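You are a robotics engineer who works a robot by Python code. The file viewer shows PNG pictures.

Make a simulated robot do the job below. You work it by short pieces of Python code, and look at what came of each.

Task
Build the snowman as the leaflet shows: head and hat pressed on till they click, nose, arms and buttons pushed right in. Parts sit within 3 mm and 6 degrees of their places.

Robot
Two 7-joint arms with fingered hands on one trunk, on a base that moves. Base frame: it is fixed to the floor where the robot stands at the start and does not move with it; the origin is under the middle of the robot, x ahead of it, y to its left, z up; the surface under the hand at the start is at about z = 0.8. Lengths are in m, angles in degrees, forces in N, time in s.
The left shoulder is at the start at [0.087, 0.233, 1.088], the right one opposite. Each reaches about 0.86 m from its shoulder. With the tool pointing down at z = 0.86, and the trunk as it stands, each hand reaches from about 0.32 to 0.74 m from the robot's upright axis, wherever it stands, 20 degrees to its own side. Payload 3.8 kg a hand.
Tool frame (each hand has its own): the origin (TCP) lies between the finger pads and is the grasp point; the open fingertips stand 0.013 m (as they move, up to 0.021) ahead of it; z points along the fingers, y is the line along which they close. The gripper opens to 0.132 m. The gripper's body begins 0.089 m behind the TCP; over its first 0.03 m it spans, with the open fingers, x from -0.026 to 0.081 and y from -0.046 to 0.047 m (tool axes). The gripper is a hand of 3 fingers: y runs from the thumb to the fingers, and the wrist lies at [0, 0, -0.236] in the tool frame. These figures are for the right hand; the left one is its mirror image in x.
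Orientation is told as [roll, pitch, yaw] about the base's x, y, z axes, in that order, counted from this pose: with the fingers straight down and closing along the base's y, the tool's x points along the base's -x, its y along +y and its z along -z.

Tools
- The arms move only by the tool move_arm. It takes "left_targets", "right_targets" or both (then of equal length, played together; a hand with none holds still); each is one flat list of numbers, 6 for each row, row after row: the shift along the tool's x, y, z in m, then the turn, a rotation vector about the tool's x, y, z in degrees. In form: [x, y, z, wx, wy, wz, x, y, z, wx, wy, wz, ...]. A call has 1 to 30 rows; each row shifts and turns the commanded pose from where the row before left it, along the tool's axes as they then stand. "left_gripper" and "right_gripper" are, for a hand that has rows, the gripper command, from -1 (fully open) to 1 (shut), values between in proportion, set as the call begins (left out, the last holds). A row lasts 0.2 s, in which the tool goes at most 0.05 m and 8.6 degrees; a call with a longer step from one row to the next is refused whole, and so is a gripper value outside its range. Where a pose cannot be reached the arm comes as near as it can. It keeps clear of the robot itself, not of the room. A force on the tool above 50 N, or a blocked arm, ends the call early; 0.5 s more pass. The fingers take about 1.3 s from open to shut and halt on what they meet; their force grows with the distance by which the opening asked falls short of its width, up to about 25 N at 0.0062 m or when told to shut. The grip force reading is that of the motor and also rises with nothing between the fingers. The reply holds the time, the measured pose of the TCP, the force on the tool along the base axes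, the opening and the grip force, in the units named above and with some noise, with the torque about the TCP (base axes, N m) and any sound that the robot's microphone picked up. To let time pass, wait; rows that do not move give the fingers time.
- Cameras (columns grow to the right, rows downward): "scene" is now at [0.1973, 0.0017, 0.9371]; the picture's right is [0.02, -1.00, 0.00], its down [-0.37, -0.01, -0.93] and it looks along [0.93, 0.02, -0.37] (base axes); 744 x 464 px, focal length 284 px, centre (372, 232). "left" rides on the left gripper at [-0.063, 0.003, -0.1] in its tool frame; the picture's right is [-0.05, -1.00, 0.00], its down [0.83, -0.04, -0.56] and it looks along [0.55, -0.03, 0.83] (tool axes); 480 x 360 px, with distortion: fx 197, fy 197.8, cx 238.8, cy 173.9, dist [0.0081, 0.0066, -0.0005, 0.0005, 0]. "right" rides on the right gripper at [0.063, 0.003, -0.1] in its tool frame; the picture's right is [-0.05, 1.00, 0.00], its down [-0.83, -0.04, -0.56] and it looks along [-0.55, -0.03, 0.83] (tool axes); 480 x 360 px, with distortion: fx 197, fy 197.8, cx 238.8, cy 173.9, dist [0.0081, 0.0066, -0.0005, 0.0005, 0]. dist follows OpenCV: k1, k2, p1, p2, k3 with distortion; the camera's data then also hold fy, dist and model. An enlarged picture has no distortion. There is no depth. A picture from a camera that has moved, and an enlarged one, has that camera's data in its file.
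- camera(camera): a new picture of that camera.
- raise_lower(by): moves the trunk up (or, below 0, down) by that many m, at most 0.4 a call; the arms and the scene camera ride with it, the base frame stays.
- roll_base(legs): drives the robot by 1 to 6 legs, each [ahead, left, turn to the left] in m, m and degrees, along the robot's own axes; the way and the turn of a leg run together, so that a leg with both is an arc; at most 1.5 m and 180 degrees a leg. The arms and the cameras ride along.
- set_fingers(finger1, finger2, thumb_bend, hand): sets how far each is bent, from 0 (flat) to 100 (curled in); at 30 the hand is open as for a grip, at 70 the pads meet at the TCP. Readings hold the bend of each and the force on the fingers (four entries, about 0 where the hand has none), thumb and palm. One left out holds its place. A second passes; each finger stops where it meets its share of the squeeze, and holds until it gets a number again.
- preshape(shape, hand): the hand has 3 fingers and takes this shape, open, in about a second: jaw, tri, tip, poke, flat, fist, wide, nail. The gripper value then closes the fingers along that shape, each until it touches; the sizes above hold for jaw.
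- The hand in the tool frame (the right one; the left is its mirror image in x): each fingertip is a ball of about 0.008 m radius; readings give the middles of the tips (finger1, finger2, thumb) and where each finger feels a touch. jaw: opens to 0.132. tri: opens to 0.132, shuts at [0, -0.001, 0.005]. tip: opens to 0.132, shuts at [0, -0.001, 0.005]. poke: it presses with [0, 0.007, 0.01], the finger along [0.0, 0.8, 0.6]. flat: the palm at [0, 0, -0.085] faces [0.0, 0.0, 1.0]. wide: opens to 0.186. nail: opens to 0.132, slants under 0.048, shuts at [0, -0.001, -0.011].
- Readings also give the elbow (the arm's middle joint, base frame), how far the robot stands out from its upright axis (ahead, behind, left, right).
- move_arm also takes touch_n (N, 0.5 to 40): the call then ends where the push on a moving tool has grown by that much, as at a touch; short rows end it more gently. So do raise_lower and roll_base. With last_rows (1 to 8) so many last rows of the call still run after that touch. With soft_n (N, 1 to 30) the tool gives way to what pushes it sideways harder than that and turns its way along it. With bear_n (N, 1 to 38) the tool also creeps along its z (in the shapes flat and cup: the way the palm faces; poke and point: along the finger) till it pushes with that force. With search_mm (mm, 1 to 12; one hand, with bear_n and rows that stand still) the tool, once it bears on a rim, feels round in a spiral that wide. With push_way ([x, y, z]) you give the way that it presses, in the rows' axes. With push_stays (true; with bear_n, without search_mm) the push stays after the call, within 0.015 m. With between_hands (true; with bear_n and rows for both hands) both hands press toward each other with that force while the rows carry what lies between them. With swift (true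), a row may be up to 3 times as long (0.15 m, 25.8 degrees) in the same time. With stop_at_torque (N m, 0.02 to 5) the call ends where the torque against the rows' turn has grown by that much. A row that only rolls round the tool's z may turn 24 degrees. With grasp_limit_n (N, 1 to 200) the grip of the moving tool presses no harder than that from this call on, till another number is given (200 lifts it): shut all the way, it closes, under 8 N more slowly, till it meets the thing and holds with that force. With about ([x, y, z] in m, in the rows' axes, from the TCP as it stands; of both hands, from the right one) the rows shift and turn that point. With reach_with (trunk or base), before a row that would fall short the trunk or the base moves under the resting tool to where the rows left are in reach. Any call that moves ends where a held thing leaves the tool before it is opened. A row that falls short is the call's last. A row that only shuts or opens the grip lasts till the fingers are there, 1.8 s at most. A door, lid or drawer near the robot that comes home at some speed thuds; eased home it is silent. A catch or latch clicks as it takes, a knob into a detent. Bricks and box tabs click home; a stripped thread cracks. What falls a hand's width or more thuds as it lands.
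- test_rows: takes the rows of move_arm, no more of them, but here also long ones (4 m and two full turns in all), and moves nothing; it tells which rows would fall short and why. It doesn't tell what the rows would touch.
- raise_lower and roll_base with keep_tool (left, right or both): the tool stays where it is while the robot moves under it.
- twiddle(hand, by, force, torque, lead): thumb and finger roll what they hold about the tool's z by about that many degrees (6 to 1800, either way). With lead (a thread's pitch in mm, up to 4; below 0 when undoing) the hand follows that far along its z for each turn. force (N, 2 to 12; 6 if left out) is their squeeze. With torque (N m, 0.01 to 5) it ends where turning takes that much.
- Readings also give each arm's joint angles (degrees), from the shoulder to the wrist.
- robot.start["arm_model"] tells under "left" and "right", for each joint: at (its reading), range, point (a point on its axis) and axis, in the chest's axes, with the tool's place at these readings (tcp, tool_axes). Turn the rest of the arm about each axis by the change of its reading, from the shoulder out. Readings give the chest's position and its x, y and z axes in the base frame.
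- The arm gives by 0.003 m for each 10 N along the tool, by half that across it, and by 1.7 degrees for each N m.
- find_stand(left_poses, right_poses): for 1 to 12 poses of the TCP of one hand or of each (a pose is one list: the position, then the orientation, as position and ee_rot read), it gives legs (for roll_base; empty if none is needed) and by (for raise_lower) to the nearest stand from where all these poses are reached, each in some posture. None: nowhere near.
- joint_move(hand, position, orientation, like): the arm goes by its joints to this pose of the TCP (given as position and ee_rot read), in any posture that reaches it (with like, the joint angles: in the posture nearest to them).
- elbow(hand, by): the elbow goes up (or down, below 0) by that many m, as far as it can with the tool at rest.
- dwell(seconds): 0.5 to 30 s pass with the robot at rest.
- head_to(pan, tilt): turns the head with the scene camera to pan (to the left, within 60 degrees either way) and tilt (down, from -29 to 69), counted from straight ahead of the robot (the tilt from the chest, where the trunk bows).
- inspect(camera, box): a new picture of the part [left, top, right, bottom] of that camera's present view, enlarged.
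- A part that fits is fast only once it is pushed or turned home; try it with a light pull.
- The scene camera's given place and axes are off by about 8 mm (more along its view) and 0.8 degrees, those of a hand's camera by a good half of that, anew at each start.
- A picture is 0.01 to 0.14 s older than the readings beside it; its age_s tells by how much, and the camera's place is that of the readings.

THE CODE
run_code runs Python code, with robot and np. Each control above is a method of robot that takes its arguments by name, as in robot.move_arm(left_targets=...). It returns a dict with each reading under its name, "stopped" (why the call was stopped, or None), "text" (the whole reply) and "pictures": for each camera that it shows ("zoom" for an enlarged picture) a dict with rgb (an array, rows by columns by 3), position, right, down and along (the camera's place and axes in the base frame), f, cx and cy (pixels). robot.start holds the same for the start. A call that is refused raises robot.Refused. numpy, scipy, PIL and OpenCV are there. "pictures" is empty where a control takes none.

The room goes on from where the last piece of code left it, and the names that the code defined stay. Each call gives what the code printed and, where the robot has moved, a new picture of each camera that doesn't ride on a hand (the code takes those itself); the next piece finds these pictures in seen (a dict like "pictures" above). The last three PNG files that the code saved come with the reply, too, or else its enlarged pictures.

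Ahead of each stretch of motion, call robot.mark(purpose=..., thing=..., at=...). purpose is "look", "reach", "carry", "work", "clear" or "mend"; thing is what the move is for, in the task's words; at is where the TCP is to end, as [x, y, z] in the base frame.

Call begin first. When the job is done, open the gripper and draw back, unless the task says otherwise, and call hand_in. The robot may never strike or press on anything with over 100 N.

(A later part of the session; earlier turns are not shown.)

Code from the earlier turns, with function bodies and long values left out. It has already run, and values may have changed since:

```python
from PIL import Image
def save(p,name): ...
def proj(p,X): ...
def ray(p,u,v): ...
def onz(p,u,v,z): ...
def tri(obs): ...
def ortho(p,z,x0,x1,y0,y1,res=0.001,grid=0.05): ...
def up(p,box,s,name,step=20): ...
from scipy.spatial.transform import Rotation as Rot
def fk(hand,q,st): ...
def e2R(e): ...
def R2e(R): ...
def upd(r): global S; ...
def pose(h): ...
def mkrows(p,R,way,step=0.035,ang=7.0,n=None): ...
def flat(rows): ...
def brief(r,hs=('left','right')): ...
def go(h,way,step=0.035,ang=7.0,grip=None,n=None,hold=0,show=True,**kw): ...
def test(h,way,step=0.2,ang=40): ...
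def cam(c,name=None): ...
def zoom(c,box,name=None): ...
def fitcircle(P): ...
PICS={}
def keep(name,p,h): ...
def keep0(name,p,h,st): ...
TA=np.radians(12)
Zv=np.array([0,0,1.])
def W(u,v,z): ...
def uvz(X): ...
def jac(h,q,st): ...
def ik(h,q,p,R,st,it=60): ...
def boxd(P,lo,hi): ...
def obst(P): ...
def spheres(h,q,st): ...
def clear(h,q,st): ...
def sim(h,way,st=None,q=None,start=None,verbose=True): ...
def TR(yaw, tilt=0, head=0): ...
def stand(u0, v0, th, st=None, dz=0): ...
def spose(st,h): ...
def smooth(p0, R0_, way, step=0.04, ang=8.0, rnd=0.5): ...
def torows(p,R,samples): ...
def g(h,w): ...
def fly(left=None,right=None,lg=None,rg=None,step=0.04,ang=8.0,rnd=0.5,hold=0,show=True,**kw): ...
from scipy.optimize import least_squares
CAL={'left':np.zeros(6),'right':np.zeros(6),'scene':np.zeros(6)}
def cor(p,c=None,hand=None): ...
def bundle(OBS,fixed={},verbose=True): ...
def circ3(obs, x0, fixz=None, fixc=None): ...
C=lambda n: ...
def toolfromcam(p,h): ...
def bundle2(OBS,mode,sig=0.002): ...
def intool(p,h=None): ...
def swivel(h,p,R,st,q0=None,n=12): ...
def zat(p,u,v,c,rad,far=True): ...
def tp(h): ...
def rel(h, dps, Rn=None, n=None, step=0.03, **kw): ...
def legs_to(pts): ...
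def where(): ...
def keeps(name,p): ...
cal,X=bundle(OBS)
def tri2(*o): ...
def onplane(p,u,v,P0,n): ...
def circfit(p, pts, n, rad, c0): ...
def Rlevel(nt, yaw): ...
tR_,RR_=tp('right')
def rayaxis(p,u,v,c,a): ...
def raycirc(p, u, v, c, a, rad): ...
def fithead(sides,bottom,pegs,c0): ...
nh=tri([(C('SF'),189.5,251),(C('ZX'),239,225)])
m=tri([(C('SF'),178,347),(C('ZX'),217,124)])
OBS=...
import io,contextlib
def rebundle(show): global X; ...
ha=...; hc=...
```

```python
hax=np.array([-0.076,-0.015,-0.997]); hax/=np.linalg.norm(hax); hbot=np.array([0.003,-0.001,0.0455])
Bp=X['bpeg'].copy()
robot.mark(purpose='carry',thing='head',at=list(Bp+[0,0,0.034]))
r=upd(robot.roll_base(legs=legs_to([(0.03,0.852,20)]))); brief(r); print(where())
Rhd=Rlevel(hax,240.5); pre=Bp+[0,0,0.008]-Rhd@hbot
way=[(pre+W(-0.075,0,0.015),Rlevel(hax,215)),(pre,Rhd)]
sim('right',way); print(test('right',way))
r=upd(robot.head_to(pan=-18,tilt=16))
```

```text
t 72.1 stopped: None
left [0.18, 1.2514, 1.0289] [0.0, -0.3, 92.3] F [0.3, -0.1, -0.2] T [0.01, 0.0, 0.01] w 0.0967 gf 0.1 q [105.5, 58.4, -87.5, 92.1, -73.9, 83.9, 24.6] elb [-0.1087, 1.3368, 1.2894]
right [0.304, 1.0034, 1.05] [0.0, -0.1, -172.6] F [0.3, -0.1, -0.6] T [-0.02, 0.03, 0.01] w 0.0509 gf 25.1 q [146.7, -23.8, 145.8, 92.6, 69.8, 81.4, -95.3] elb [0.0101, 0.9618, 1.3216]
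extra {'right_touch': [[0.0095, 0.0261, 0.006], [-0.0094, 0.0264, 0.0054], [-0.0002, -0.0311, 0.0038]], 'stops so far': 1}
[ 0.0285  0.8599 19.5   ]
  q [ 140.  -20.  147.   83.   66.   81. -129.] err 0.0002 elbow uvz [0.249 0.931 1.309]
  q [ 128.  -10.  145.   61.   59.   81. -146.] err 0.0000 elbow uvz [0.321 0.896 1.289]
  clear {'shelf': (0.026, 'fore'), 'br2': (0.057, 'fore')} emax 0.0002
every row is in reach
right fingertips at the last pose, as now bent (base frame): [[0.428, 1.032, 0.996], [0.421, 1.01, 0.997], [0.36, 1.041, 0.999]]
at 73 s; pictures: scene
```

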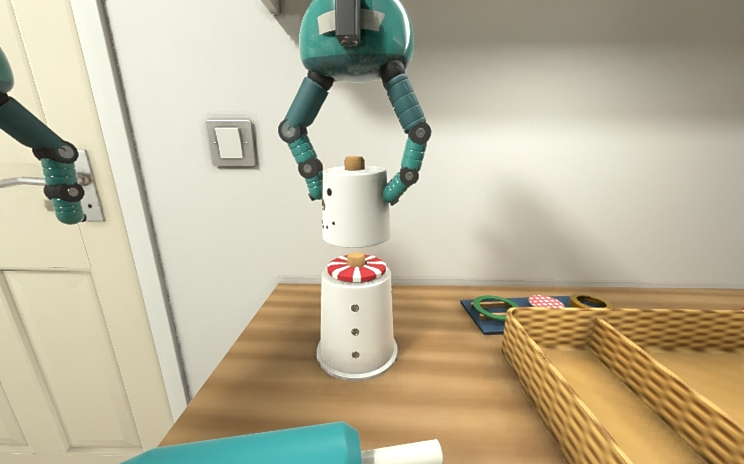

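```python
keeps('SG',zoom('scene',[250,245,464,379],'z1.png'))
t,R=tp('right'); p0,_=pose('right'); dl=p0-t
r=fly(right=[(way[0][0]+dl,way[0][1]),(pre+dl,Rhd)],step=0.025)
print(tp('right')[0],pre)
keeps('SH',zoom('scene',[275,195,435,295],'z2.png'))
keep('PL15',cam('left','a.png'),'left');
```

```text
t 75.8 stopped: None
right [0.3958, 1.0302, 1.003] [-0.8, -4.1, -107.2] F [0.8, -0.1, -0.5] T [-0.03, 0.01, 0.01] w 0.051 gf 25.9 q [125.1, -12.6, 136.4, 61.7, 66.6, 84.3, -149.1] elb [0.122, 0.9503, 1.2743]
extra {'right_touch': [[0.0097, 0.0261, 0.0043], [-0.0105, 0.0262, 0.0046], [-0.0002, -0.0305, 0.0039]], "right joints allow a turn about the tool's z of": [320.0, -20.0], 'stops so far': 1}
[0.3973 1.0289 1.0033] [0.3951 1.0312 1.0026]
at 76 s; pictures: scene, z1.png, z2.png, a.png
```

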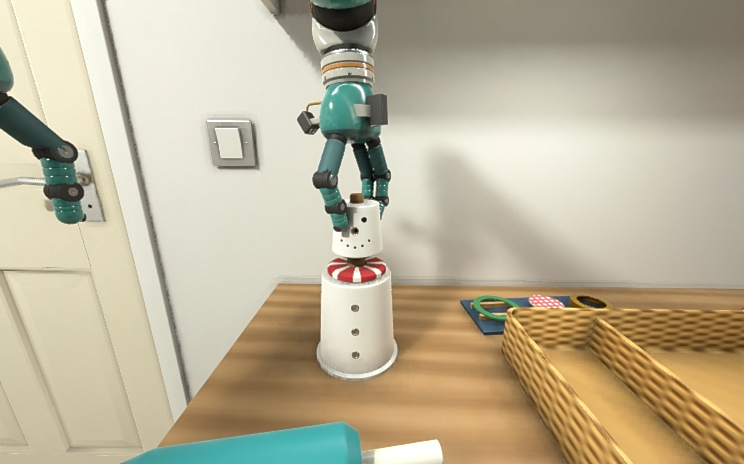

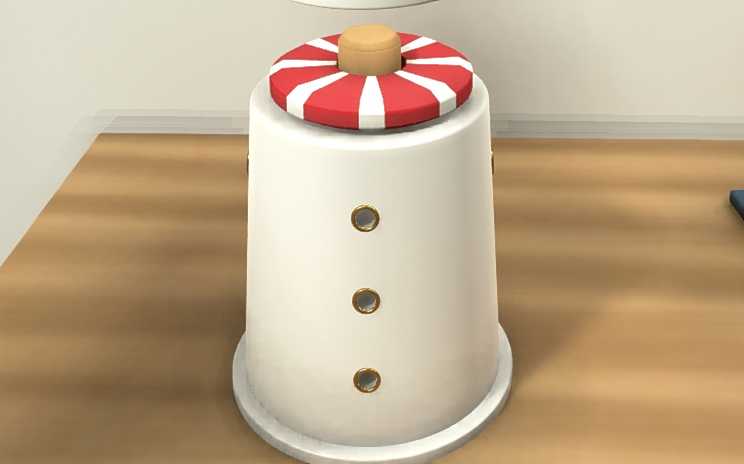

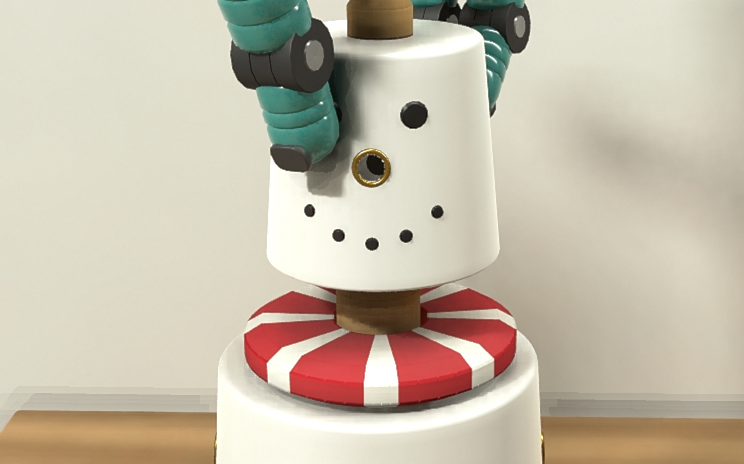

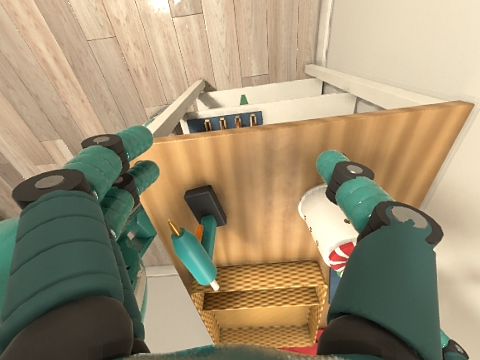

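```python
keep('PR16',cam('right','a.png'),'right')
keep('ZAA',zoom('right',[150,0,330,135],'z1.png'),'right')
keeps('SI',zoom('scene',[290,185,425,269],'z2.png'))
```

```text
at 76 s; pictures: a.png, z1.png, z2.png
```

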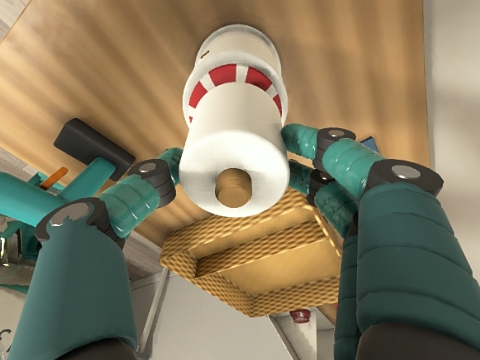

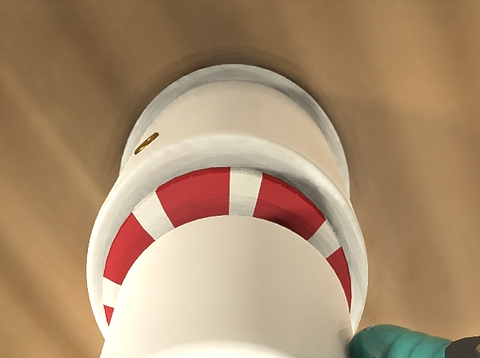

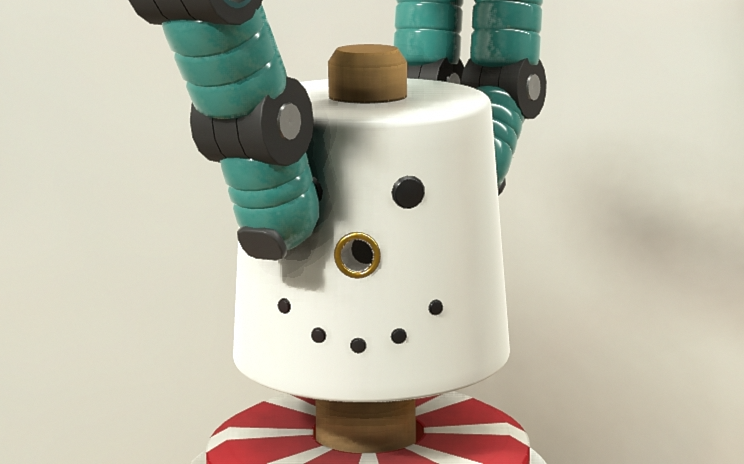

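```python
OBS+=[('bpeg','SG',370,33.5),('b1','SG',365,218),('b2','SG',366,300.5),('b3','SG',367,380),('aL','ZAA',146.5,143.5)]
rebundle(['bpeg','b1','b2','b3','aR','aL'])
tR_,RR_=tp('right')
hc,ha=fithead([('SI',[(238,250),(234,345),(494,125),(501,240),(509,345)]),('ZAA',[(104,345),(116,300),(345,300),(353,335)])],
 [('SI',[(270,384),(320,398),(372,401),(430,396),(480,380)]),('ZAA',[(140,255),(180,226),(235,215),(285,226),(325,255)])],
 [('SI',(368,50)),('PR16',(234.2,196.6))],tR_+[0,0,-0.045])
def fitaxis(sides,c0,k,r0):
    def res(x):
        return np.array([abs(rayaxis(C(n),u,v,np.r_[x[:2],c0[2]],Zv)[0])-(x[2]-k*rayaxis(C(n),u,v,np.r_[x[:2],c0[2]],Zv)[1]) for n,pts in sides for u,v in pts])*1000
    s=least_squares(res,np.r_[c0[:2],r0],x_scale=0.001); print(s.x,np.round(s.fun,2)); return s.x
bx=fitaxis([('SG',[(250,115),(247,250),(246,330),(489,105),(495,250),(498,325)])],np.r_[X['bpeg'][:2],0.92],0.063,0.046)
print('peg sides',[rayaxis(C('SI'),u,v,X['bpeg'],Zv)[0] for u,v in [(317,425),(416,425)]])
print('head sides vs body axis',[np.round(rayaxis(C('SI'),u,v,X['bpeg'],Zv),4) for u,v in [(234,345),(509,345),(329,75),(407,75)]])
print('right cam: body top sides',[np.round(rayaxis(C('ZAA'),u,v,X['bpeg'],Zv),4) for u,v in [(87,270),(368,270)]],'head',[np.round(rayaxis(C('ZAA'),u,v,X['bpeg'],Zv),4) for u,v in [(116,300),(345,300)]])
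print('offset uv',uvz(hc-X['bpeg']),'axis',uvz(ha))
def oncone(p,u,v,c,a,r0,k):
    d=ray(p,u,v); o=np.array(p['position']); s=np.linspace(0.05,0.8,75001); P=o+np.outer(s,d)-c; h=P@a
    f=np.linalg.norm(P-np.outer(h,a),axis=1)-(r0-k*h); i=np.argmax(f<0); return P[i]+c
def heading(P,c,a): d=P-c; f=d-(d@a)*a; return np.degrees(np.arctan2(*uvz(f)[[1,0]]))%360
print('face',[heading(oncone(C('SI'),u,v,hc,ha,0.0335,0.07),hc,ha) for u,v in [(357.5,255),(358.5,345.5)]])
bc=np.r_[bx[:2],0.92]; print('buttons',[heading(oncone(C('SG'),u,v,bc,Zv,bx[2]+0.0008,0.063),bc,Zv) for u,v in [(365,218),(366,300.5),(367,380)]])
```

```text
left [-0.9  1.4 -0.5] [-0.13  0.15  0.55] sd [1.  1.1 1.2]
right [-0.1  2.4  5.1] [-0.44 -0.21  0.26] sd [0.8 1.  1.2]
scene [-2.1 -2.  14.2] [-0.05  0.69  0.03] sd [1.2 1.8 1.6]
aL [0.3803 1.0771 0.893 ] uvz [0.596  0.9745 0.893 ] sd [0.6 0.5 1.9]
aR [0.4044 0.984  0.896 ] uvz [0.6001 0.8784 0.896 ] sd [0.6 0.7 1.6]
b1 [0.347  1.0192 0.8994] uvz [0.5514 0.9248 0.8994] sd [0.5 0.6 1.6]
b2 [0.3451 1.0186 0.8675] uvz [0.5493 0.9246 0.8675] sd [0.5 0.6 1.6]
b3 [0.343  1.0182 0.8358] uvz [0.5472 0.9246 0.8358] sd [0.6 0.6 1.7]
bpeg [0.3937 1.0305 0.9495] uvz [0.5994 0.9261 0.9495] sd [0.7 0.7 1.5]
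big [('hat', 'ZL1', array([ 3.3, -0.1])), ('t1tip', 'Z2', array([-2.3, -0.5]))]
fit [ 0.3947  1.0295  0.9584 -0.0054 -0.006   0.0329  0.0775  0.0713] res [-0.5  -0.64 -0.2  -0.26  0.06  0.46  0.77 -0.14  0.22 -0.55  0.14  0.22
  0.26 -0.13  0.06 -0.12 -0.11  0.11  0.35 -0.    0.04  0.06 -0.08 -0.07
  0.1 ]
[0.057  0.9321 0.0102] [ 0.  0.  0. -0. -0. -0.]
peg sides [np.float64(-0.011819493994275121), np.float64(0.011970426978742219)]
head sides vs body axis [array([-0.0308,  0.0116]), array([0.0341, 0.0107]), array([-0.0073,  0.0746]), array([0.0102, 0.0745])]
right cam: body top sides [array([0.0397, 0.0314]), array([-0.0408,  0.0225])] head [array([0.0311, 0.0239]), array([-0.0332,  0.0193])]
offset uv [ 0.0008 -0.0012  0.0089] axis [-0.0066 -0.0048  1.    ]
face [np.float64(179.1535164368747), np.float64(179.41422859383349)]
buttons [np.float64(4.756518801305447), np.float64(4.775861307143084), np.float64(4.793001506836499)]
at 76 s; pictures: none, as the robot has not moved
```

```python
p0,R_=pose('right'); Rn=Rot.from_euler('z',2.3,degrees=True).as_matrix()@R_
robot.mark(purpose='work',thing='head',at=list(p0+[0,0,-0.0215]))
p1=p0+W(-0.0005,0.0015,-0.005)
r=go('right',[(p1,Rn),(p1+[0,0,-0.02],Rn)],step=0.003,touch_n=5)
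print(tp('right')[0])
keeps('SJ',zoom('scene',[275,205,435,305],'z2.png'));
```

```text
t 77.8 stopped: stopped in row 8 (right hand): the force on the tool changed by as much as was asked; the commanded pose now lies on the row's line, as far along as the tool got
right [0.3946, 1.033, 0.9891] [-0.7, -4.3, -105.2] F [0.8, -2.2, -0.1] T [-0.04, -0.05, -0.01] w 0.0508 gf 24.8 q [124.2, -13.4, 136.7, 61.7, 66.9, 83.0, -150.7] elb [0.1204, 0.9517, 1.2645]
extra {'right_touch': [[0.0102, 0.0259, 0.0052], [-0.0101, 0.0252, 0.0045], [-0.0001, -0.0316, 0.0036]], "right joints allow a turn about the tool's z of": [320.0, -20.0], 'stops so far': 1, 'stopped in row 8 (right hand)': "the force on the tool changed by as much as was asked; the commanded pose now lies on the row's line, as far along as the tool got"}
[0.3955 1.0322 0.9895]
at 78 s; pictures: scene, z2.png
```

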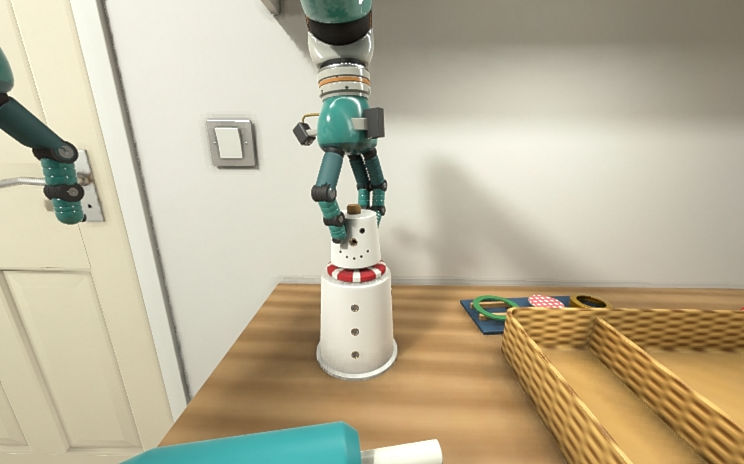

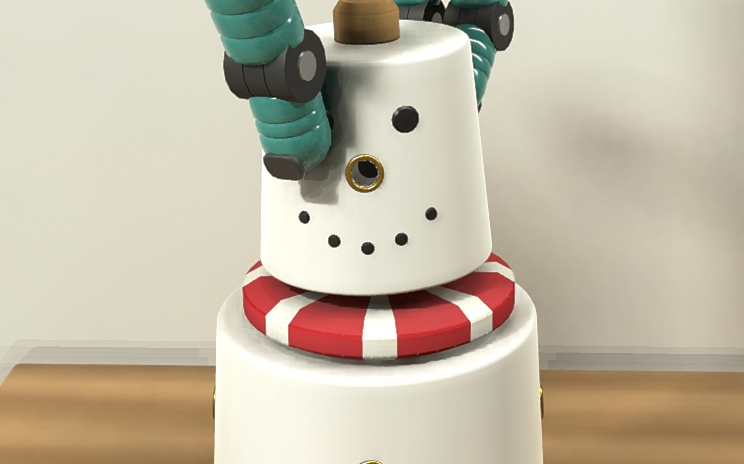

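```python
r=rel('right',[W(0.0003,-0.0013,-0.001),[0,0,-0.007]],step=0.0015,touch_n=8,hold=2)
print(tp('right')[0])
keeps('SK',zoom('scene',[275,205,435,305],'z2.png'));
```

```text
t 79.6 stopped: stopped in row 7 (right hand): the force on the tool changed by as much as was asked; the commanded pose now lies on the row's line, as far along as the tool got
right [0.393, 1.0319, 0.9884] [-0.9, -4.3, -105.1] F [0.1, 0.1, -0.8] T [-0.02, 0.02, -0.02] w 0.0509 gf 24.5 q [124.2, -13.5, 136.6, 62.0, 67.1, 82.9, -150.9] elb [0.1211, 0.9526, 1.2659]
extra {'right_touch': [[0.0094, 0.0259, 0.0051], [-0.0099, 0.0259, 0.0051], [-0.0005, -0.0308, 0.0031]], "right joints allow a turn about the tool's z of": [320.0, -20.0], 'stops so far': 1, 'stopped in row 7 (right hand)': "the force on the tool changed by as much as was asked; the commanded pose now lies on the row's line, as far along as the tool got"}
[0.3963 1.0308 0.9876]
at 80 s; pictures: scene, z2.png
```

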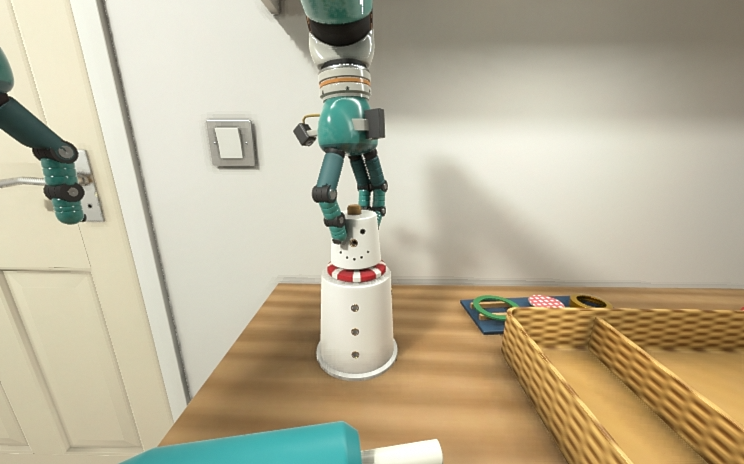

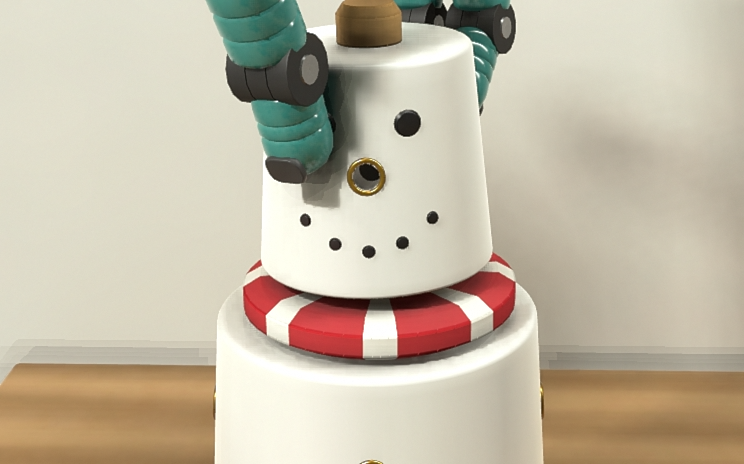

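```python
keep('ZAB',zoom('right',[150,0,330,135],'z1.png'),'right'); keep('PR17',cam('right'),'right'); keep('ZAC',zoom('right',[190,150,280,218],'z3.png'),'right')
print('head sides vs body axis',[np.round(rayaxis(C('SK'),u,v,X['bpeg'],Zv),4) for u,v in [(262,255),(492,245),(336,28),(402,28)]])
print('body sides',[np.round(rayaxis(C('SK'),u,v,X['bpeg'],Zv),4) for u,v in [(216,350),(539,350)]],'before',[np.round(rayaxis(C('SH'),u,v,X['bpeg'],Zv),4) for u,v in [(217,400),(540,400)]])
```

```text
head sides vs body axis [array([-0.0328, -0.0057]), array([ 0.0324, -0.004 ]), array([-0.0106,  0.0586]), array([0.0073, 0.0584])]
body sides [array([-0.0468, -0.0331]), array([ 0.0464, -0.0355])] before [array([-0.0467, -0.034 ]), array([ 0.0466, -0.0364])]
at 80 s; pictures: z1.png, z3.png
```

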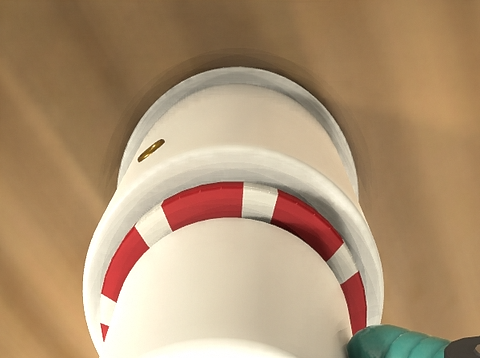

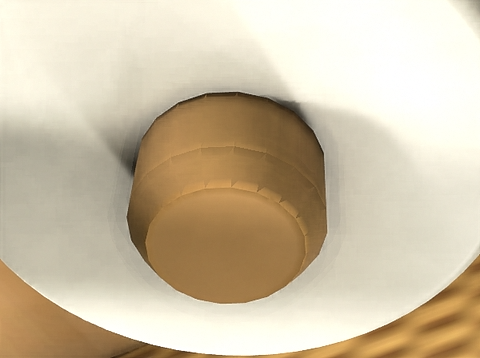

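```python
r=rel('right',[W(0,-0.0007,-0.002),[0,0,-0.014]],step=0.002,touch_n=28,hold=2)
print(tp('right')[0]); print(r['text'][-400:])
keeps('SL',zoom('scene',[275,205,435,305],'z2.png'));
```

```text
t 82.0 stopped: None
right [0.3938, 1.0317, 0.9832] [-0.6, -4.1, -105.1] F [-1.2, -0.3, 19.0] T [0.03, 0.09, 0.05] w 0.0518 gf 25.2 q [123.3, -13.5, 136.6, 61.8, 67.5, 82.2, -151.1] elb [0.1241, 0.9531, 1.2617]
extra {'left_mean force': [-0.41, -0.08, -0.5], 'right_mean force': [-1.5, -0.68, 19.35], 'right_touch': [[0.0102, 0.0265, 0.0049], [-0.0097, 0.0263, 0.0044], [-0.0004, -0.0321, 0.0043]], "right joints allow a turn about the tool's z of": [320.0, -20.0], 'heard': 'snap', 'stops so far': 1}
[0.396  1.031  0.9816]
531, 1.2617]
right joints allow a turn about the tool's z of: [320.0, -20.0]
trunk travel left (down, up): [-0.479, 0.003]
robot x, y, heading: [-0.1509, 0.847, 31.5]
stands out: [0.641, 0.28, 0.471, 0.321]
chest position: [-0.1636, 0.8367, 1.1817]
chest axes: [[0.8437, 0.5197, -0.1344], [-0.5245, 0.8514, -0.0003], [0.1143, 0.0707, 0.9909]]
head pan, tilt: [-18.0, 16.1]
heard: snap
stops so far: 1
at 82 s; pictures: scene, z2.png
```

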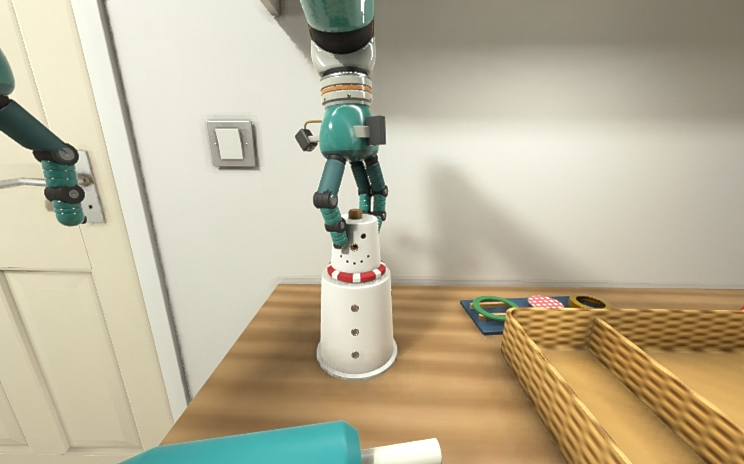

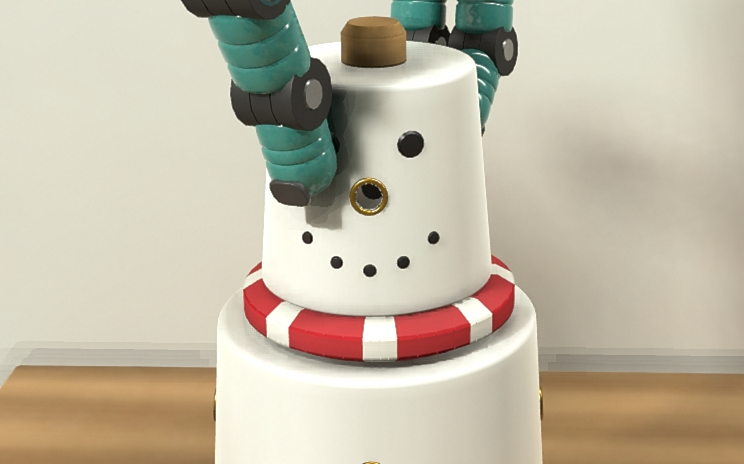

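```python
r=rel('right',[[0,0,0.0095]],step=0.004,hold=2)
print(tp('right')[0])
r=rel('right',[[0,0,0.004]],step=0.001,hold=3,touch_n=6)
print(tp('right')[0])
keeps('SM',zoom('scene',[225,205,495,384],'z2.png'));
```

```text
t 83.1 stopped: None
right [0.3944, 1.0311, 0.984] [-0.5, -4.1, -105.1] F [0.3, 1.8, 1.5] T [0.0, -0.07, 0.02] w 0.0514 gf 25.2 q [123.9, -13.9, 136.6, 62.8, 67.5, 82.1, -151.5] elb [0.1199, 0.9537, 1.2632]
extra {'left_mean force': [-0.09, 0.02, 0.12], 'right_mean force': [0.79, 0.52, 1.36], 'right_touch': [[0.0105, 0.0256, 0.0051], [-0.0099, 0.0257, 0.0057], [0.0002, -0.0309, 0.0036]], "right joints allow a turn about the tool's z of": [320.0, -20.0], 'stops so far': 1}
[0.3948 1.0296 0.9833]
t 84.6 stopped: stopped in row 5 (right hand): the force on the tool changed by as much as was asked; the commanded pose now lies on the row's line, as far along as the tool got
right [0.3933, 1.0306, 0.985] [-0.7, -4.3, -105.2] F [-1.2, -0.3, -4.0] T [0.0, -0.06, 0.0] w 0.0515 gf 24.7 q [123.9, -13.9, 136.6, 62.7, 67.5, 82.3, -151.4] elb [0.1199, 0.9537, 1.2632]
extra {'right_touch': [[0.01, 0.026, 0.0053], [-0.0106, 0.0263, 0.0048], [-0.0001, -0.031, 0.004]], "right joints allow a turn about the tool's z of": [320.0, -20.0], 'stops so far': 1, 'stopped in row 5 (right hand)': "the force on the tool changed by as much as was asked; the commanded pose now lies on the row's line, as far along as the tool got"}
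[0.3958 1.0299 0.9836]
at 85 s; pictures: scene, z2.png
```

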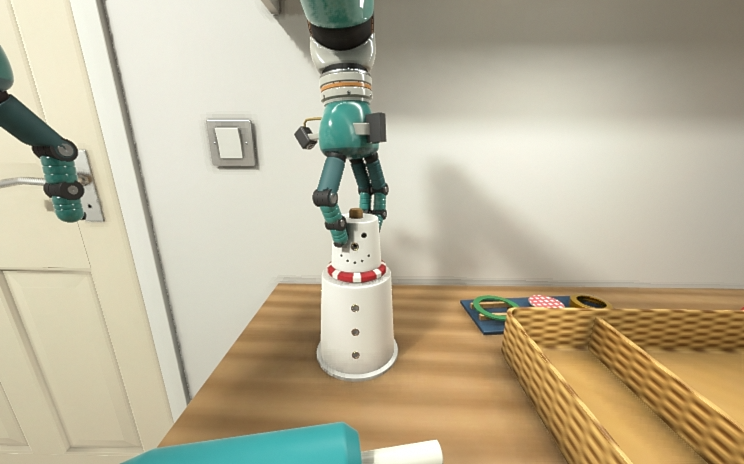

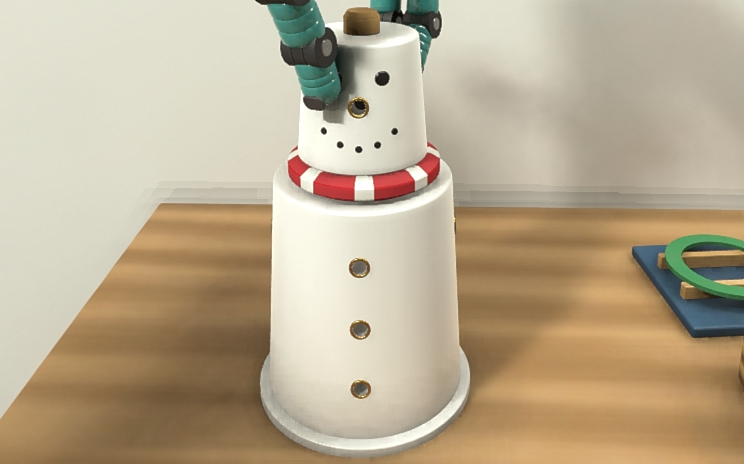

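```python
r=upd(robot.dwell(seconds=0.5)); print(r.get('right_mean force'))
r=rel('right',[[0,0,0.003]],step=0.001,hold=3,touch_n=5)
print(tp('right')[0])
keeps('SN',zoom('scene',[225,205,495,384],'z2.png'));
a=PICS['SM']['rgb'].astype(int); b=PICS['SN']['rgb'].astype(int); Image.fromarray(np.clip(np.abs(a-b)*4,0,255).astype(np.uint8)).save('a.png')
```

```text
[-0.13, -0.91, -3.73]
t 86.5 stopped: None
right [0.3937, 1.0307, 0.9853] [-0.8, -4.2, -105.1] F [0.0, 0.4, -6.2] T [0.02, -0.06, -0.01] w 0.0515 gf 24.7 q [124.0, -13.8, 136.5, 62.6, 67.4, 82.5, -151.4] elb [0.1211, 0.9539, 1.2633]
extra {'left_mean force': [0.32, 0.31, -0.11], 'right_mean force': [-0.05, -0.09, -6.41], 'right_touch': [[0.0097, 0.0258, 0.0058], [-0.0101, 0.0261, 0.0047], [-0.0005, -0.031, 0.0044]], "right joints allow a turn about the tool's z of": [320.0, -20.0], 'stops so far': 1}
[0.3949 1.0306 0.9858]
at 87 s; pictures: scene, z2.png, a.png
```

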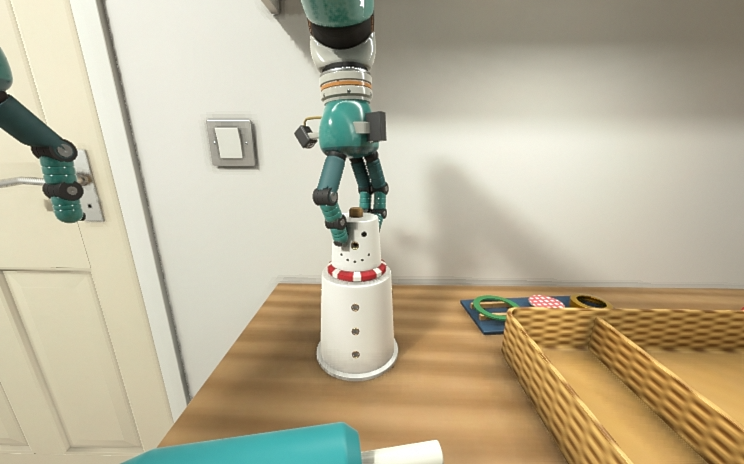

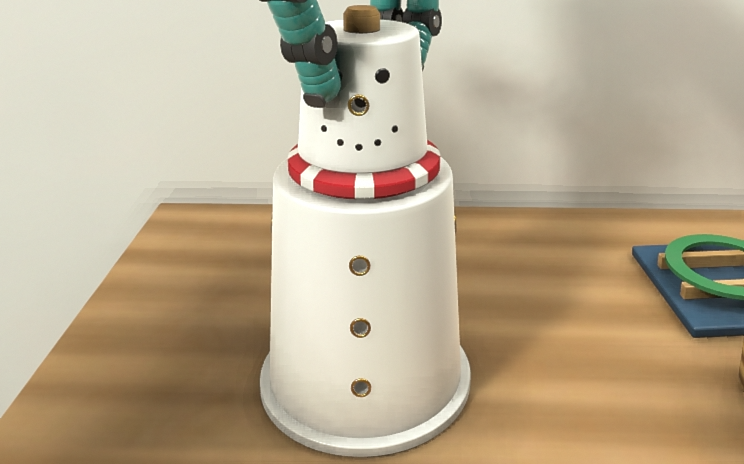

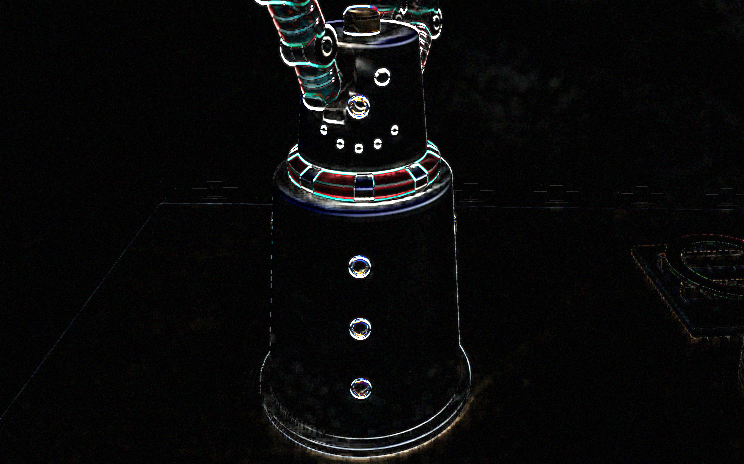

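```python
def hv(hd,el=0):
    a=np.radians(hd)+TA; e=np.radians(el); return np.array([np.cos(a)*np.cos(e),np.sin(a)*np.cos(e),np.sin(e)])
def Rdir(h,hd,down,camup=True):
    # fingers toward heading hd, pitched down; camera on top
    z=hv(hd,-down); up_=hv(hd,90-down); x=up_*(1 if h=='right' else -1)*(1 if camup else -1)
    return np.array([x,np.cross(z,x),z]).T
for P1,F1 in [((0.57,0.91),122),((0.57,0.91),130)]:
  for (u0,v0,th) in [(0.03,0.84,15),(0.03,0.80,20)]:
    stC=stand(u0,v0,th); c=W(*P1,0); print(P1,F1,(u0,v0,th))
    way=[(c+hv(F1)*0.16+[0,0,0.97],Rdir('left',F1+180,10)),(c+hv(F1)*0.05+[0,0,0.97],Rdir('left',F1+180,10)),(c+hv(F1)*0.1+[0,0,0.836],Rdir('left',F1+180,10)),(c+hv(F1)*0.057+[0,0,0.836],Rdir('left',F1+180,10))]
    sim('left',way,st=stC,start=spose(stC,'left'))
    sim('right',[(c+[0,0,1.05],TR(100,20,20)),(c+[0,0,1.025],TR(100,20,20)),(c+[0,0,1.025],TR(158,20,78))],st=stC,start=spose(stC,'right'))
```

```text
(0.57, 0.91) 122 (0.03, 0.84, 15)
  q [  65.   68.  -79.  101. -164.  -27.  -35.] err 0.0000 elbow uvz [0.122 1.368 1.14 ]
  q [  70.   53.  -80.   94. -164.  -18.  -34.] err 0.0000 elbow uvz [0.195 1.317 1.116]
  q [  57.   47.  -81.   78. -164.  -32.  -46.] err 0.0000 elbow uvz [0.169 1.304 1.041]
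  q [  59.   41.  -81.   74. -164.  -29.  -45.] err 0.0000 elbow uvz [0.192 1.278 1.033]
  clear {'gun': (0.04, 'palm'), 'table': (0.014, 'wrist')} emax 0.0001
  q [146. -23. 147.  89.  80.  67. -24.] err 0.0203 elbow uvz [0.224 0.903 1.319]
  q [143. -23. 147.  88.  82.  66. -25.] err 0.0265 elbow uvz [0.234 0.903 1.309]
  q [139. -17. 147.  88.  88.  77. -89.] err 0.0000 elbow uvz [0.267 0.884 1.316]
  clear {'shelf': (0.023, 'fore')} emax 0.0265
(0.57, 0.91) 122 (0.03, 0.8, 20)
  q [  72.   64.  -87.   91. -164.  -37.  -33.] err 0.0000 elbow uvz [0.109 1.322 1.15 ]
  q [  76.   50.  -86.   86. -163.  -27.  -32.] err 0.0000 elbow uvz [0.177 1.276 1.13 ]
  q [  62.   43.  -87.   68. -164.  -41.  -43.] err 0.0000 elbow uvz [0.159 1.258 1.051]
  q [  64.   37.  -87.   65. -164.  -38.  -42.] err 0.0000 elbow uvz [0.181 1.233 1.044]
  clear {'gun': (0.04, 'palm'), 'table': (0.014, 'wrist')} emax 0.0001
  q [145. -23. 147.  88.  79.  65. -19.] err 0.0166 elbow uvz [0.219 0.88  1.319]
  q [142. -23. 147.  88.  80.  64. -20.] err 0.0227 elbow uvz [0.229 0.88  1.308]
  q [139. -16. 147.  88.  88.  75. -85.] err 0.0000 elbow uvz [0.264 0.863 1.318]
  clear {'shelf': (0.023, 'fore')} emax 0.0227
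(0.57, 0.91) 130 (0.03, 0.84, 15)
  q [  51.   69.  -66.  112. -164.  -11.  -39.] err 0.0000 elbow uvz [0.086 1.374 1.107]
  q [  62.   52.  -70.  102. -164.   -3.  -38.] err 0.0000 elbow uvz [0.173 1.322 1.082]
  q [  47.   47.  -70.   88. -164.  -18.  -52.] err 0.0000 elbow uvz [0.131 1.31  1.011]
  q [  50.   41.  -71.   83. -164.  -16.  -51.] err 0.0000 elbow uvz [0.159 1.284 1.003]
  clear {'gun': (0.008, 'wrist'), 'table': (0.014, 'wrist')} emax 0.0002
  q [146. -23. 147.  89.  80.  67. -24.] err 0.0203 elbow uvz [0.224 0.903 1.319]
  q [143. -23. 147.  88.  82.  66. -25.] err 0.0265 elbow uvz [0.234 0.903 1.309]
  q [139. -17. 147.  88.  88.  77. -89.] err 0.0000 elbow uvz [0.267 0.884 1.316]
  clear {'shelf': (0.023, 'fore')} emax 0.0265
(0.57, 0.91) 130 (0.03, 0.8, 20)
  q [  61.   67.  -75.  104. -164.  -20.  -36.] err 0.0000 elbow uvz [0.07  1.333 1.127]
  q [  68.   51.  -77.   95. -164.  -12.  -34.] err 0.0000 elbow uvz [0.153 1.286 1.103]
  q [  54.   46.  -77.   81. -164.  -26.  -48.] err 0.0000 elbow uvz [0.122 1.271 1.029]
  q [  57.   40.  -77.   76. -164.  -24.  -47.] err 0.0000 elbow uvz [0.149 1.247 1.022]
  clear {'gun': (0.008, 'wrist'), 'table': (0.014, 'wrist')} emax 0.0001
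  q [145. -23. 147.  88.  79.  65. -19.] err 0.0166 elbow uvz [0.219 0.88  1.319]
  q [142. -23. 147.  88.  80.  64. -20.] err 0.0227 elbow uvz [0.229 0.88  1.308]
  q [139. -16. 147.  88.  88.  75. -85.] err 0.0000 elbow uvz [0.264 0.863 1.318]
  clear {'shelf': (0.023, 'fore')} emax 0.0227
at 87 s; pictures: none, as the robot has not moved
```

```python
P1=(0.570,0.915); F1=120
c=W(*P1,0)
for (u0,v0,th) in [(0.03,0.84,20),(0.02,0.84,25)]:
    stC=stand(u0,v0,th)
    for hd in [30,50,70]:
        print((u0,v0,th),hd)
        sim('right',[(c+[0,0,1.05],TR(hd,15,hd)),(c+[0,0,1.025],TR(hd,15,hd)),(c+[0,0,1.025],TR(hd+60,15,hd+60))],st=stC,start=spose(stC,'right'))
stC=stand(0.03,0.84,20)
pre=c+hv(F1)*0.14+[0,0,0.97]
q,_,_=sim('left',[(pre+[0,0,0.03],TR(-40)),(pre,Rdir('left',F1+180,3)),(c+hv(F1)*0.05+[0,0,0.97],Rdir('left',F1+180,3))],st=stC,start=spose(stC,'left'))
swivel('left',c+hv(F1)*0.057+[0,0,0.836],Rdir('left',F1+180,9),stC)
```

```text
(0.03, 0.84, 20) 30
  q [ 104.  -22.  147.    2.    2.   85. -172.] err 0.3540 elbow uvz [0.309 0.896 1.143]
  q [  99.  -23.  147.    2.   -3.   82. -172.] err 0.3474 elbow uvz [0.307 0.891 1.122]
  q [ 106.   13.  146.    2. -116. -103. -152.] err 0.0952 elbow uvz [0.433 0.761 1.216]
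  clear {'bwall': (0.06, 'fore'), 'shelf': (0.005, 'fore'), 'gun': (-0.01, 'fore'), 'table': (0.023, 'cam'), 'br2': (0.008, 'fore')} emax 0.4022
(0.03, 0.84, 20) 50
  q [  88.  -23.  147.    2.  -34.   62. -172.] err 0.4119 elbow uvz [0.305 0.873 1.07 ]
  q [  83.  -22.  147.    2.  -41.   55. -172.] err 0.4022 elbow uvz [0.308 0.86  1.049]
  q [ 105.   13.  147.    2. -115. -105. -172.] err 0.0809 elbow uvz [0.434 0.758 1.214]
  clear {'bwall': (0.057, 'fore'), 'shelf': (0.005, 'fore'), 'gun': (-0.01, 'fore'), 'table': (0.023, 'cam'), 'br2': (0.009, 'fore')} emax 0.4119
(0.03, 0.84, 20) 70
  q [136. -21. 133.  90.  89.  84.   2.] err 0.0000 elbow uvz [0.256 0.914 1.297]
  q [134. -22. 135.  91.  91.  82.   1.] err 0.0000 elbow uvz [0.258 0.916 1.286]
  q [128. -12. 135.  73.  80.  93. -49.] err 0.0000 elbow uvz [0.313 0.886 1.288]
  clear {'shelf': (0.003, 'fore'), 'br2': (0.078, 'fore')} emax 0.0000
(0.02, 0.84, 25) 30
  q [ 102.  -18.  147.    2.    3.   87. -172.] err 0.3593 elbow uvz [0.316 0.907 1.145]
  q [  98.  -19.  147.    2.   -2.   84. -172.] err 0.3528 elbow uvz [0.314 0.903 1.123]
  q [ 104.   18.  145.    2. -115. -104. -153.] err 0.1041 elbow uvz [0.443 0.768 1.216]
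  clear {'bwall': (0.049, 'fore'), 'shelf': (0.004, 'fore'), 'gun': (-0.008, 'fore'), 'table': (0.028, 'cam'), 'br2': (0.007, 'fore')} emax 0.4087
(0.02, 0.84, 25) 50
  q [  88.  -20.  147.    2.  -30.   67. -172.] err 0.4182 elbow uvz [0.306 0.89  1.074]
  q [  83.  -19.  147.    2.  -36.   61. -172.] err 0.4087 elbow uvz [0.308 0.878 1.052]
  q [ 104.   19.  147.    2. -116. -107. -172.] err 0.0898 elbow uvz [0.443 0.767 1.213]
  clear {'bwall': (0.046, 'fore'), 'shelf': (0.004, 'fore'), 'gun': (-0.008, 'fore'), 'table': (0.028, 'cam'), 'br2': (0.009, 'fore')} emax 0.4182
(0.02, 0.84, 25) 70
  q [134. -18. 131.  94.  88.  84.  -0.] err 0.0000 elbow uvz [0.259 0.925 1.302]
  q [132. -18. 133.  95.  90.  81.  -1.] err 0.0000 elbow uvz [0.261 0.927 1.291]
  q [127.  -9. 133.  77.  80.  92. -52.] err 0.0000 elbow uvz [0.314 0.899 1.293]
  clear {'shelf': (0.003, 'fore'), 'br2': (0.052, 'fore')} emax 0.0000
  q [103.  34. -80.  76. -80.  87. -87.] err 0.0002 elbow uvz [0.261 1.216 1.247]
  q [  41.   40.  -34.   87.  -47.   46. -172.] err 0.0000 elbow uvz [0.088 1.294 0.981]
  q [  48.   31.  -40.   81.  -52.   39. -169.] err 0.0000 elbow uvz [0.142 1.253 0.98 ]
  clear {'shelf': (0.068, 'fore'), 'gun': (0.049, 'palm')} emax 0.0002
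[ 46. -21.  47.  63.  44. -93.  -9.] [0.176 1.015 0.94 ] gun -0.02
[ 91. -16. 147.  63. -31. -98. -51.] [0.279 1.021 1.09 ] gun -0.002
[ 42. -16.  33.  63.  54. -88.  -5.] [0.16  1.037 0.924] gun -0.006
[ 39. -11.  22.  63.  63. -83.  -1.] [0.149 1.058 0.914] gun 0.007
[ 38.  -9.  18.  62.  67. -81.  -0.] [0.145 1.067 0.912] table 0.011
[ 37.  -3.   8.  62.  76. -75.   2.] [0.137 1.093 0.907] table 0.011
[ 40.  16. -27.  63. 111. -54.  -0.] [0.131 1.184 0.927] table 0.011
[ 44.  22. -39.  63. 126. -47.  -5.] [0.138 1.211 0.945] table 0.011
[ 47.  26. -50.  63. -40.  42. 169.] [0.147 1.229 0.964] table 0.011
[ 53.  30. -64.  63. -19.  38. 158.] [0.162 1.246 0.991] table 0.011
[ 54.  31. -66.  63. 164. -38. -24.] [0.164 1.248 0.996] table 0.011
[  75.   32. -108.   63.   46.   44.  122.] [0.223 1.246 1.079] table 0.011
[ 58.  32. -73.  63.  -5.  37. 150.] [0.173 1.253 1.01 ] table 0.011
[ 59.  33. -75.  63.  -2.  37. 148.] [0.176 1.254 1.014] table 0.011
[ 70.  33. -97.  63.  31.  40. 129.] [0.206 1.254 1.058] table 0.011
[  64.   33.  -87.   63. -164.  -38.  -42.] [0.192 1.256 1.038] table 0.011
[  66.   34.  -90.   63. -159.  -38.  -45.] [0.197 1.256 1.045] table 0.011
at 87 s; pictures: none, as the robot has not moved
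```

```python
p0,R_=pose('right'); t,_=tp('right'); c0=np.r_[X['bpeg'][:2],0]
Rz=Rot.from_euler('z',-61.5,degrees=True).as_matrix(); c1=W(0.568,0.915,0)
p1=c1+Rz@(p0-c0); R1=Rz@R_
robot.mark(purpose='carry',thing='snowman body',at=list(p1))
way=[(p0+[0,0,0.012],R_),(p1+[0,0,0.012],R1),(p1+[0,0,0.003],R1)]
sim('right',way)
r=fly(right=way,step=0.008,ang=6,rnd=0.3,hold=2)
r=rel('right',[[0,0,-0.012]],step=0.002,touch_n=7,hold=2)
print(tp('right')[0])
```

```text
q [ 125.  -13.  136.   62.   67.   84. -151.] err 0.0001 elbow uvz [0.315 0.906 1.269]
  q [128. -18. 134.  76.  75.  86. -99.] err 0.0001 elbow uvz [0.289 0.922 1.271]
  q [127. -19. 135.  76.  75.  85. -99.] err 0.0001 elbow uvz [0.29  0.923 1.267]
  clear {'shelf': (0.036, 'fore'), 'br2': (0.061, 'fore')} emax 0.0001
t 89.8 stopped: None
right [0.3653, 1.0124, 0.9899] [-0.7, -4.1, -166.5] F [-0.1, 0.3, -5.9] T [0.01, 0.01, -0.01] w 0.0509 gf 25.6 q [126.7, -19.1, 133.3, 76.0, 76.0, 85.3, -99.3] elb [0.0894, 0.9639, 1.265]
extra {'left_mean force': [0.2, 0.19, 0.25], 'right_mean force': [-0.12, 0.16, -6.14], 'right_touch': [[0.0103, 0.0261, 0.0059], [-0.0099, 0.0257, 0.005], [0.0003, -0.031, 0.0038]], "right joints allow a turn about the tool's z of": [270.0, -70.0], 'stops so far': 1}
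t 91.6 stopped: stopped in row 7 (right hand): the force on the tool changed by as much as was asked; the commanded pose now lies on the row's line, as far along as the tool got
right [0.3647, 1.0124, 0.9839] [-0.7, -4.1, -166.5] F [-0.4, -1.0, -4.4] T [0.0, 0.01, -0.01] w 0.0513 gf 25.1 q [126.4, -19.4, 133.3, 76.4, 76.4, 84.8, -99.6] elb [0.0895, 0.9652, 1.2581]
extra {'right_touch': [[0.0105, 0.026, 0.0058], [-0.0099, 0.0263, 0.0047], [-0.0002, -0.0311, 0.0043]], "right joints allow a turn about the tool's z of": [270.0, -70.0], 'stops so far': 1, 'stopped in row 7 (right hand)': "the force on the tool changed by as much as was asked; the commanded pose now lies on the row's line, as far along as the tool got"}
[0.3662 1.0124 0.984 ]
at 92 s; pictures: scene
```

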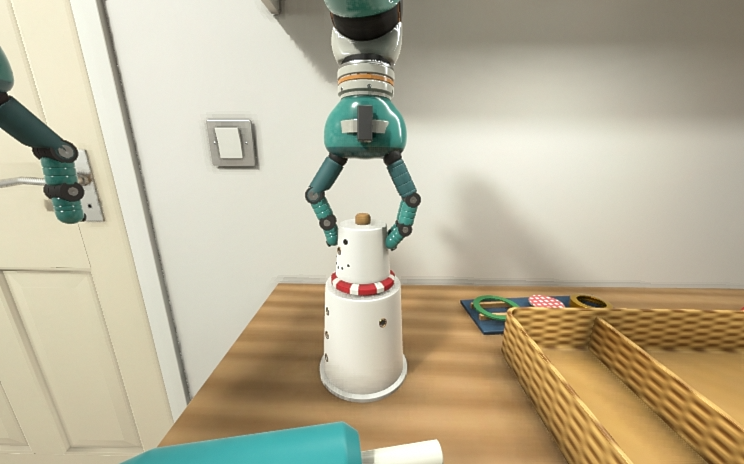

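```python
r=rel('right',[[0,0,-0.003]],step=0.002,hold=2,show=False); print(r.get('right_mean force'))
away=W(0.50,0.90,1.04)
robot.mark(purpose='clear',thing='head',at=list(away))
r=upd(robot.move_arm(right_targets=[0]*6,right_gripper=g('right',0.088)))
p0,R_=pose('right')
way=[(p0+W(-0.005,0,0.045),R_),(away,TR(190,8,10))]
sim('right',way)
r=fly(right=way,step=0.03)
keeps('SO',zoom('scene',[225,205,535,405],'z1.png')); keep('PR18',cam('right','a.png'),'right'); keep('PL18',cam('left','b.png'),'left');
```

```text
[-2.58, -1.16, 2.05]
  q [131. -19. 132.  77.  74.  89. -99.] err 0.0000 elbow uvz [0.281 0.924 1.282]
  q [ 149.  -23.  147.  100.   73.   75. -117.] err 0.0237 elbow uvz [0.206 0.937 1.329]
  clear {'shelf': (0.008, 'fore')} emax 0.0237
t 99.9 stopped: None
right [0.323, 0.994, 1.0341] [-0.4, 3.8, -161.2] F [-0.1, 0.7, -1.0] T [-0.02, -0.03, 0.01] w 0.0833 gf 0.1 q [145.7, -23.7, 146.5, 95.8, 72.7, 75.2, -110.3] elb [0.0138, 0.9631, 1.3189]
extra {'right hand out of reach, approached as far as the arm can': 'row 4 (row 4: joint 2, 3 at its end (1 is at the shoulder); short by 0.009 m and 2.0 degrees)', "right joints allow a turn about the tool's z of": [280.0, -60.0], 'stops so far': 1}
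at 100 s; pictures: scene, z1.png, a.png, b.png
```

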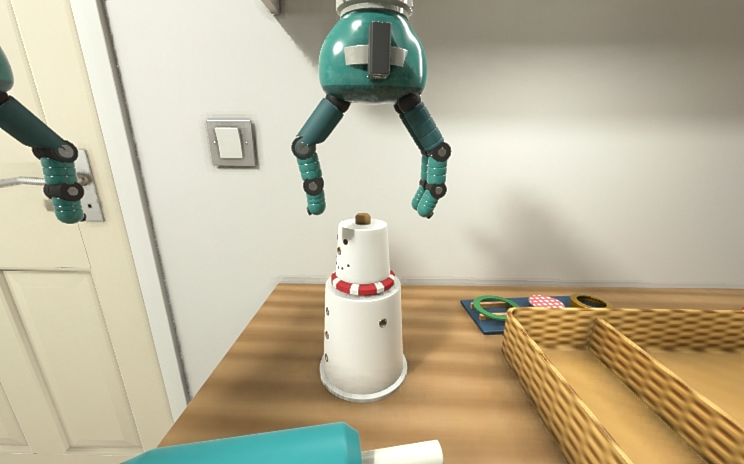

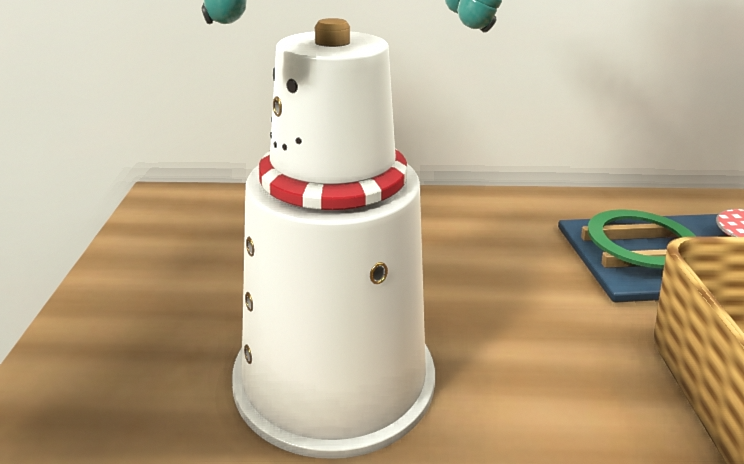

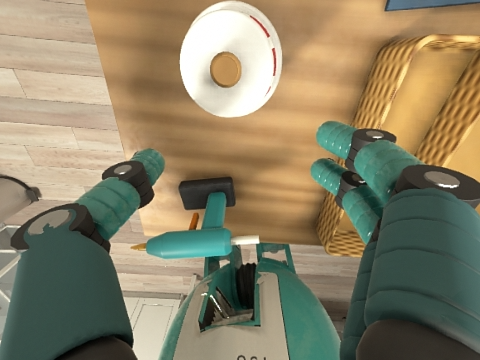

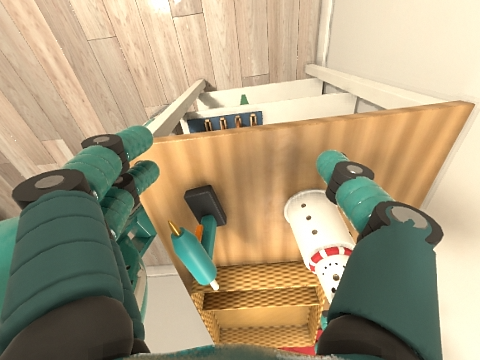

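```python
keep('ZAD',zoom('left',[265,180,395,300],'z1.png'),'left')
keep('ZAE',zoom('right',[160,0,320,120],'z2.png'),'right')
keeps('SP',zoom('scene',[300,205,440,295],'z3.png'))
```

```text
at 100 s; pictures: z1.png, z2.png, z3.png
```

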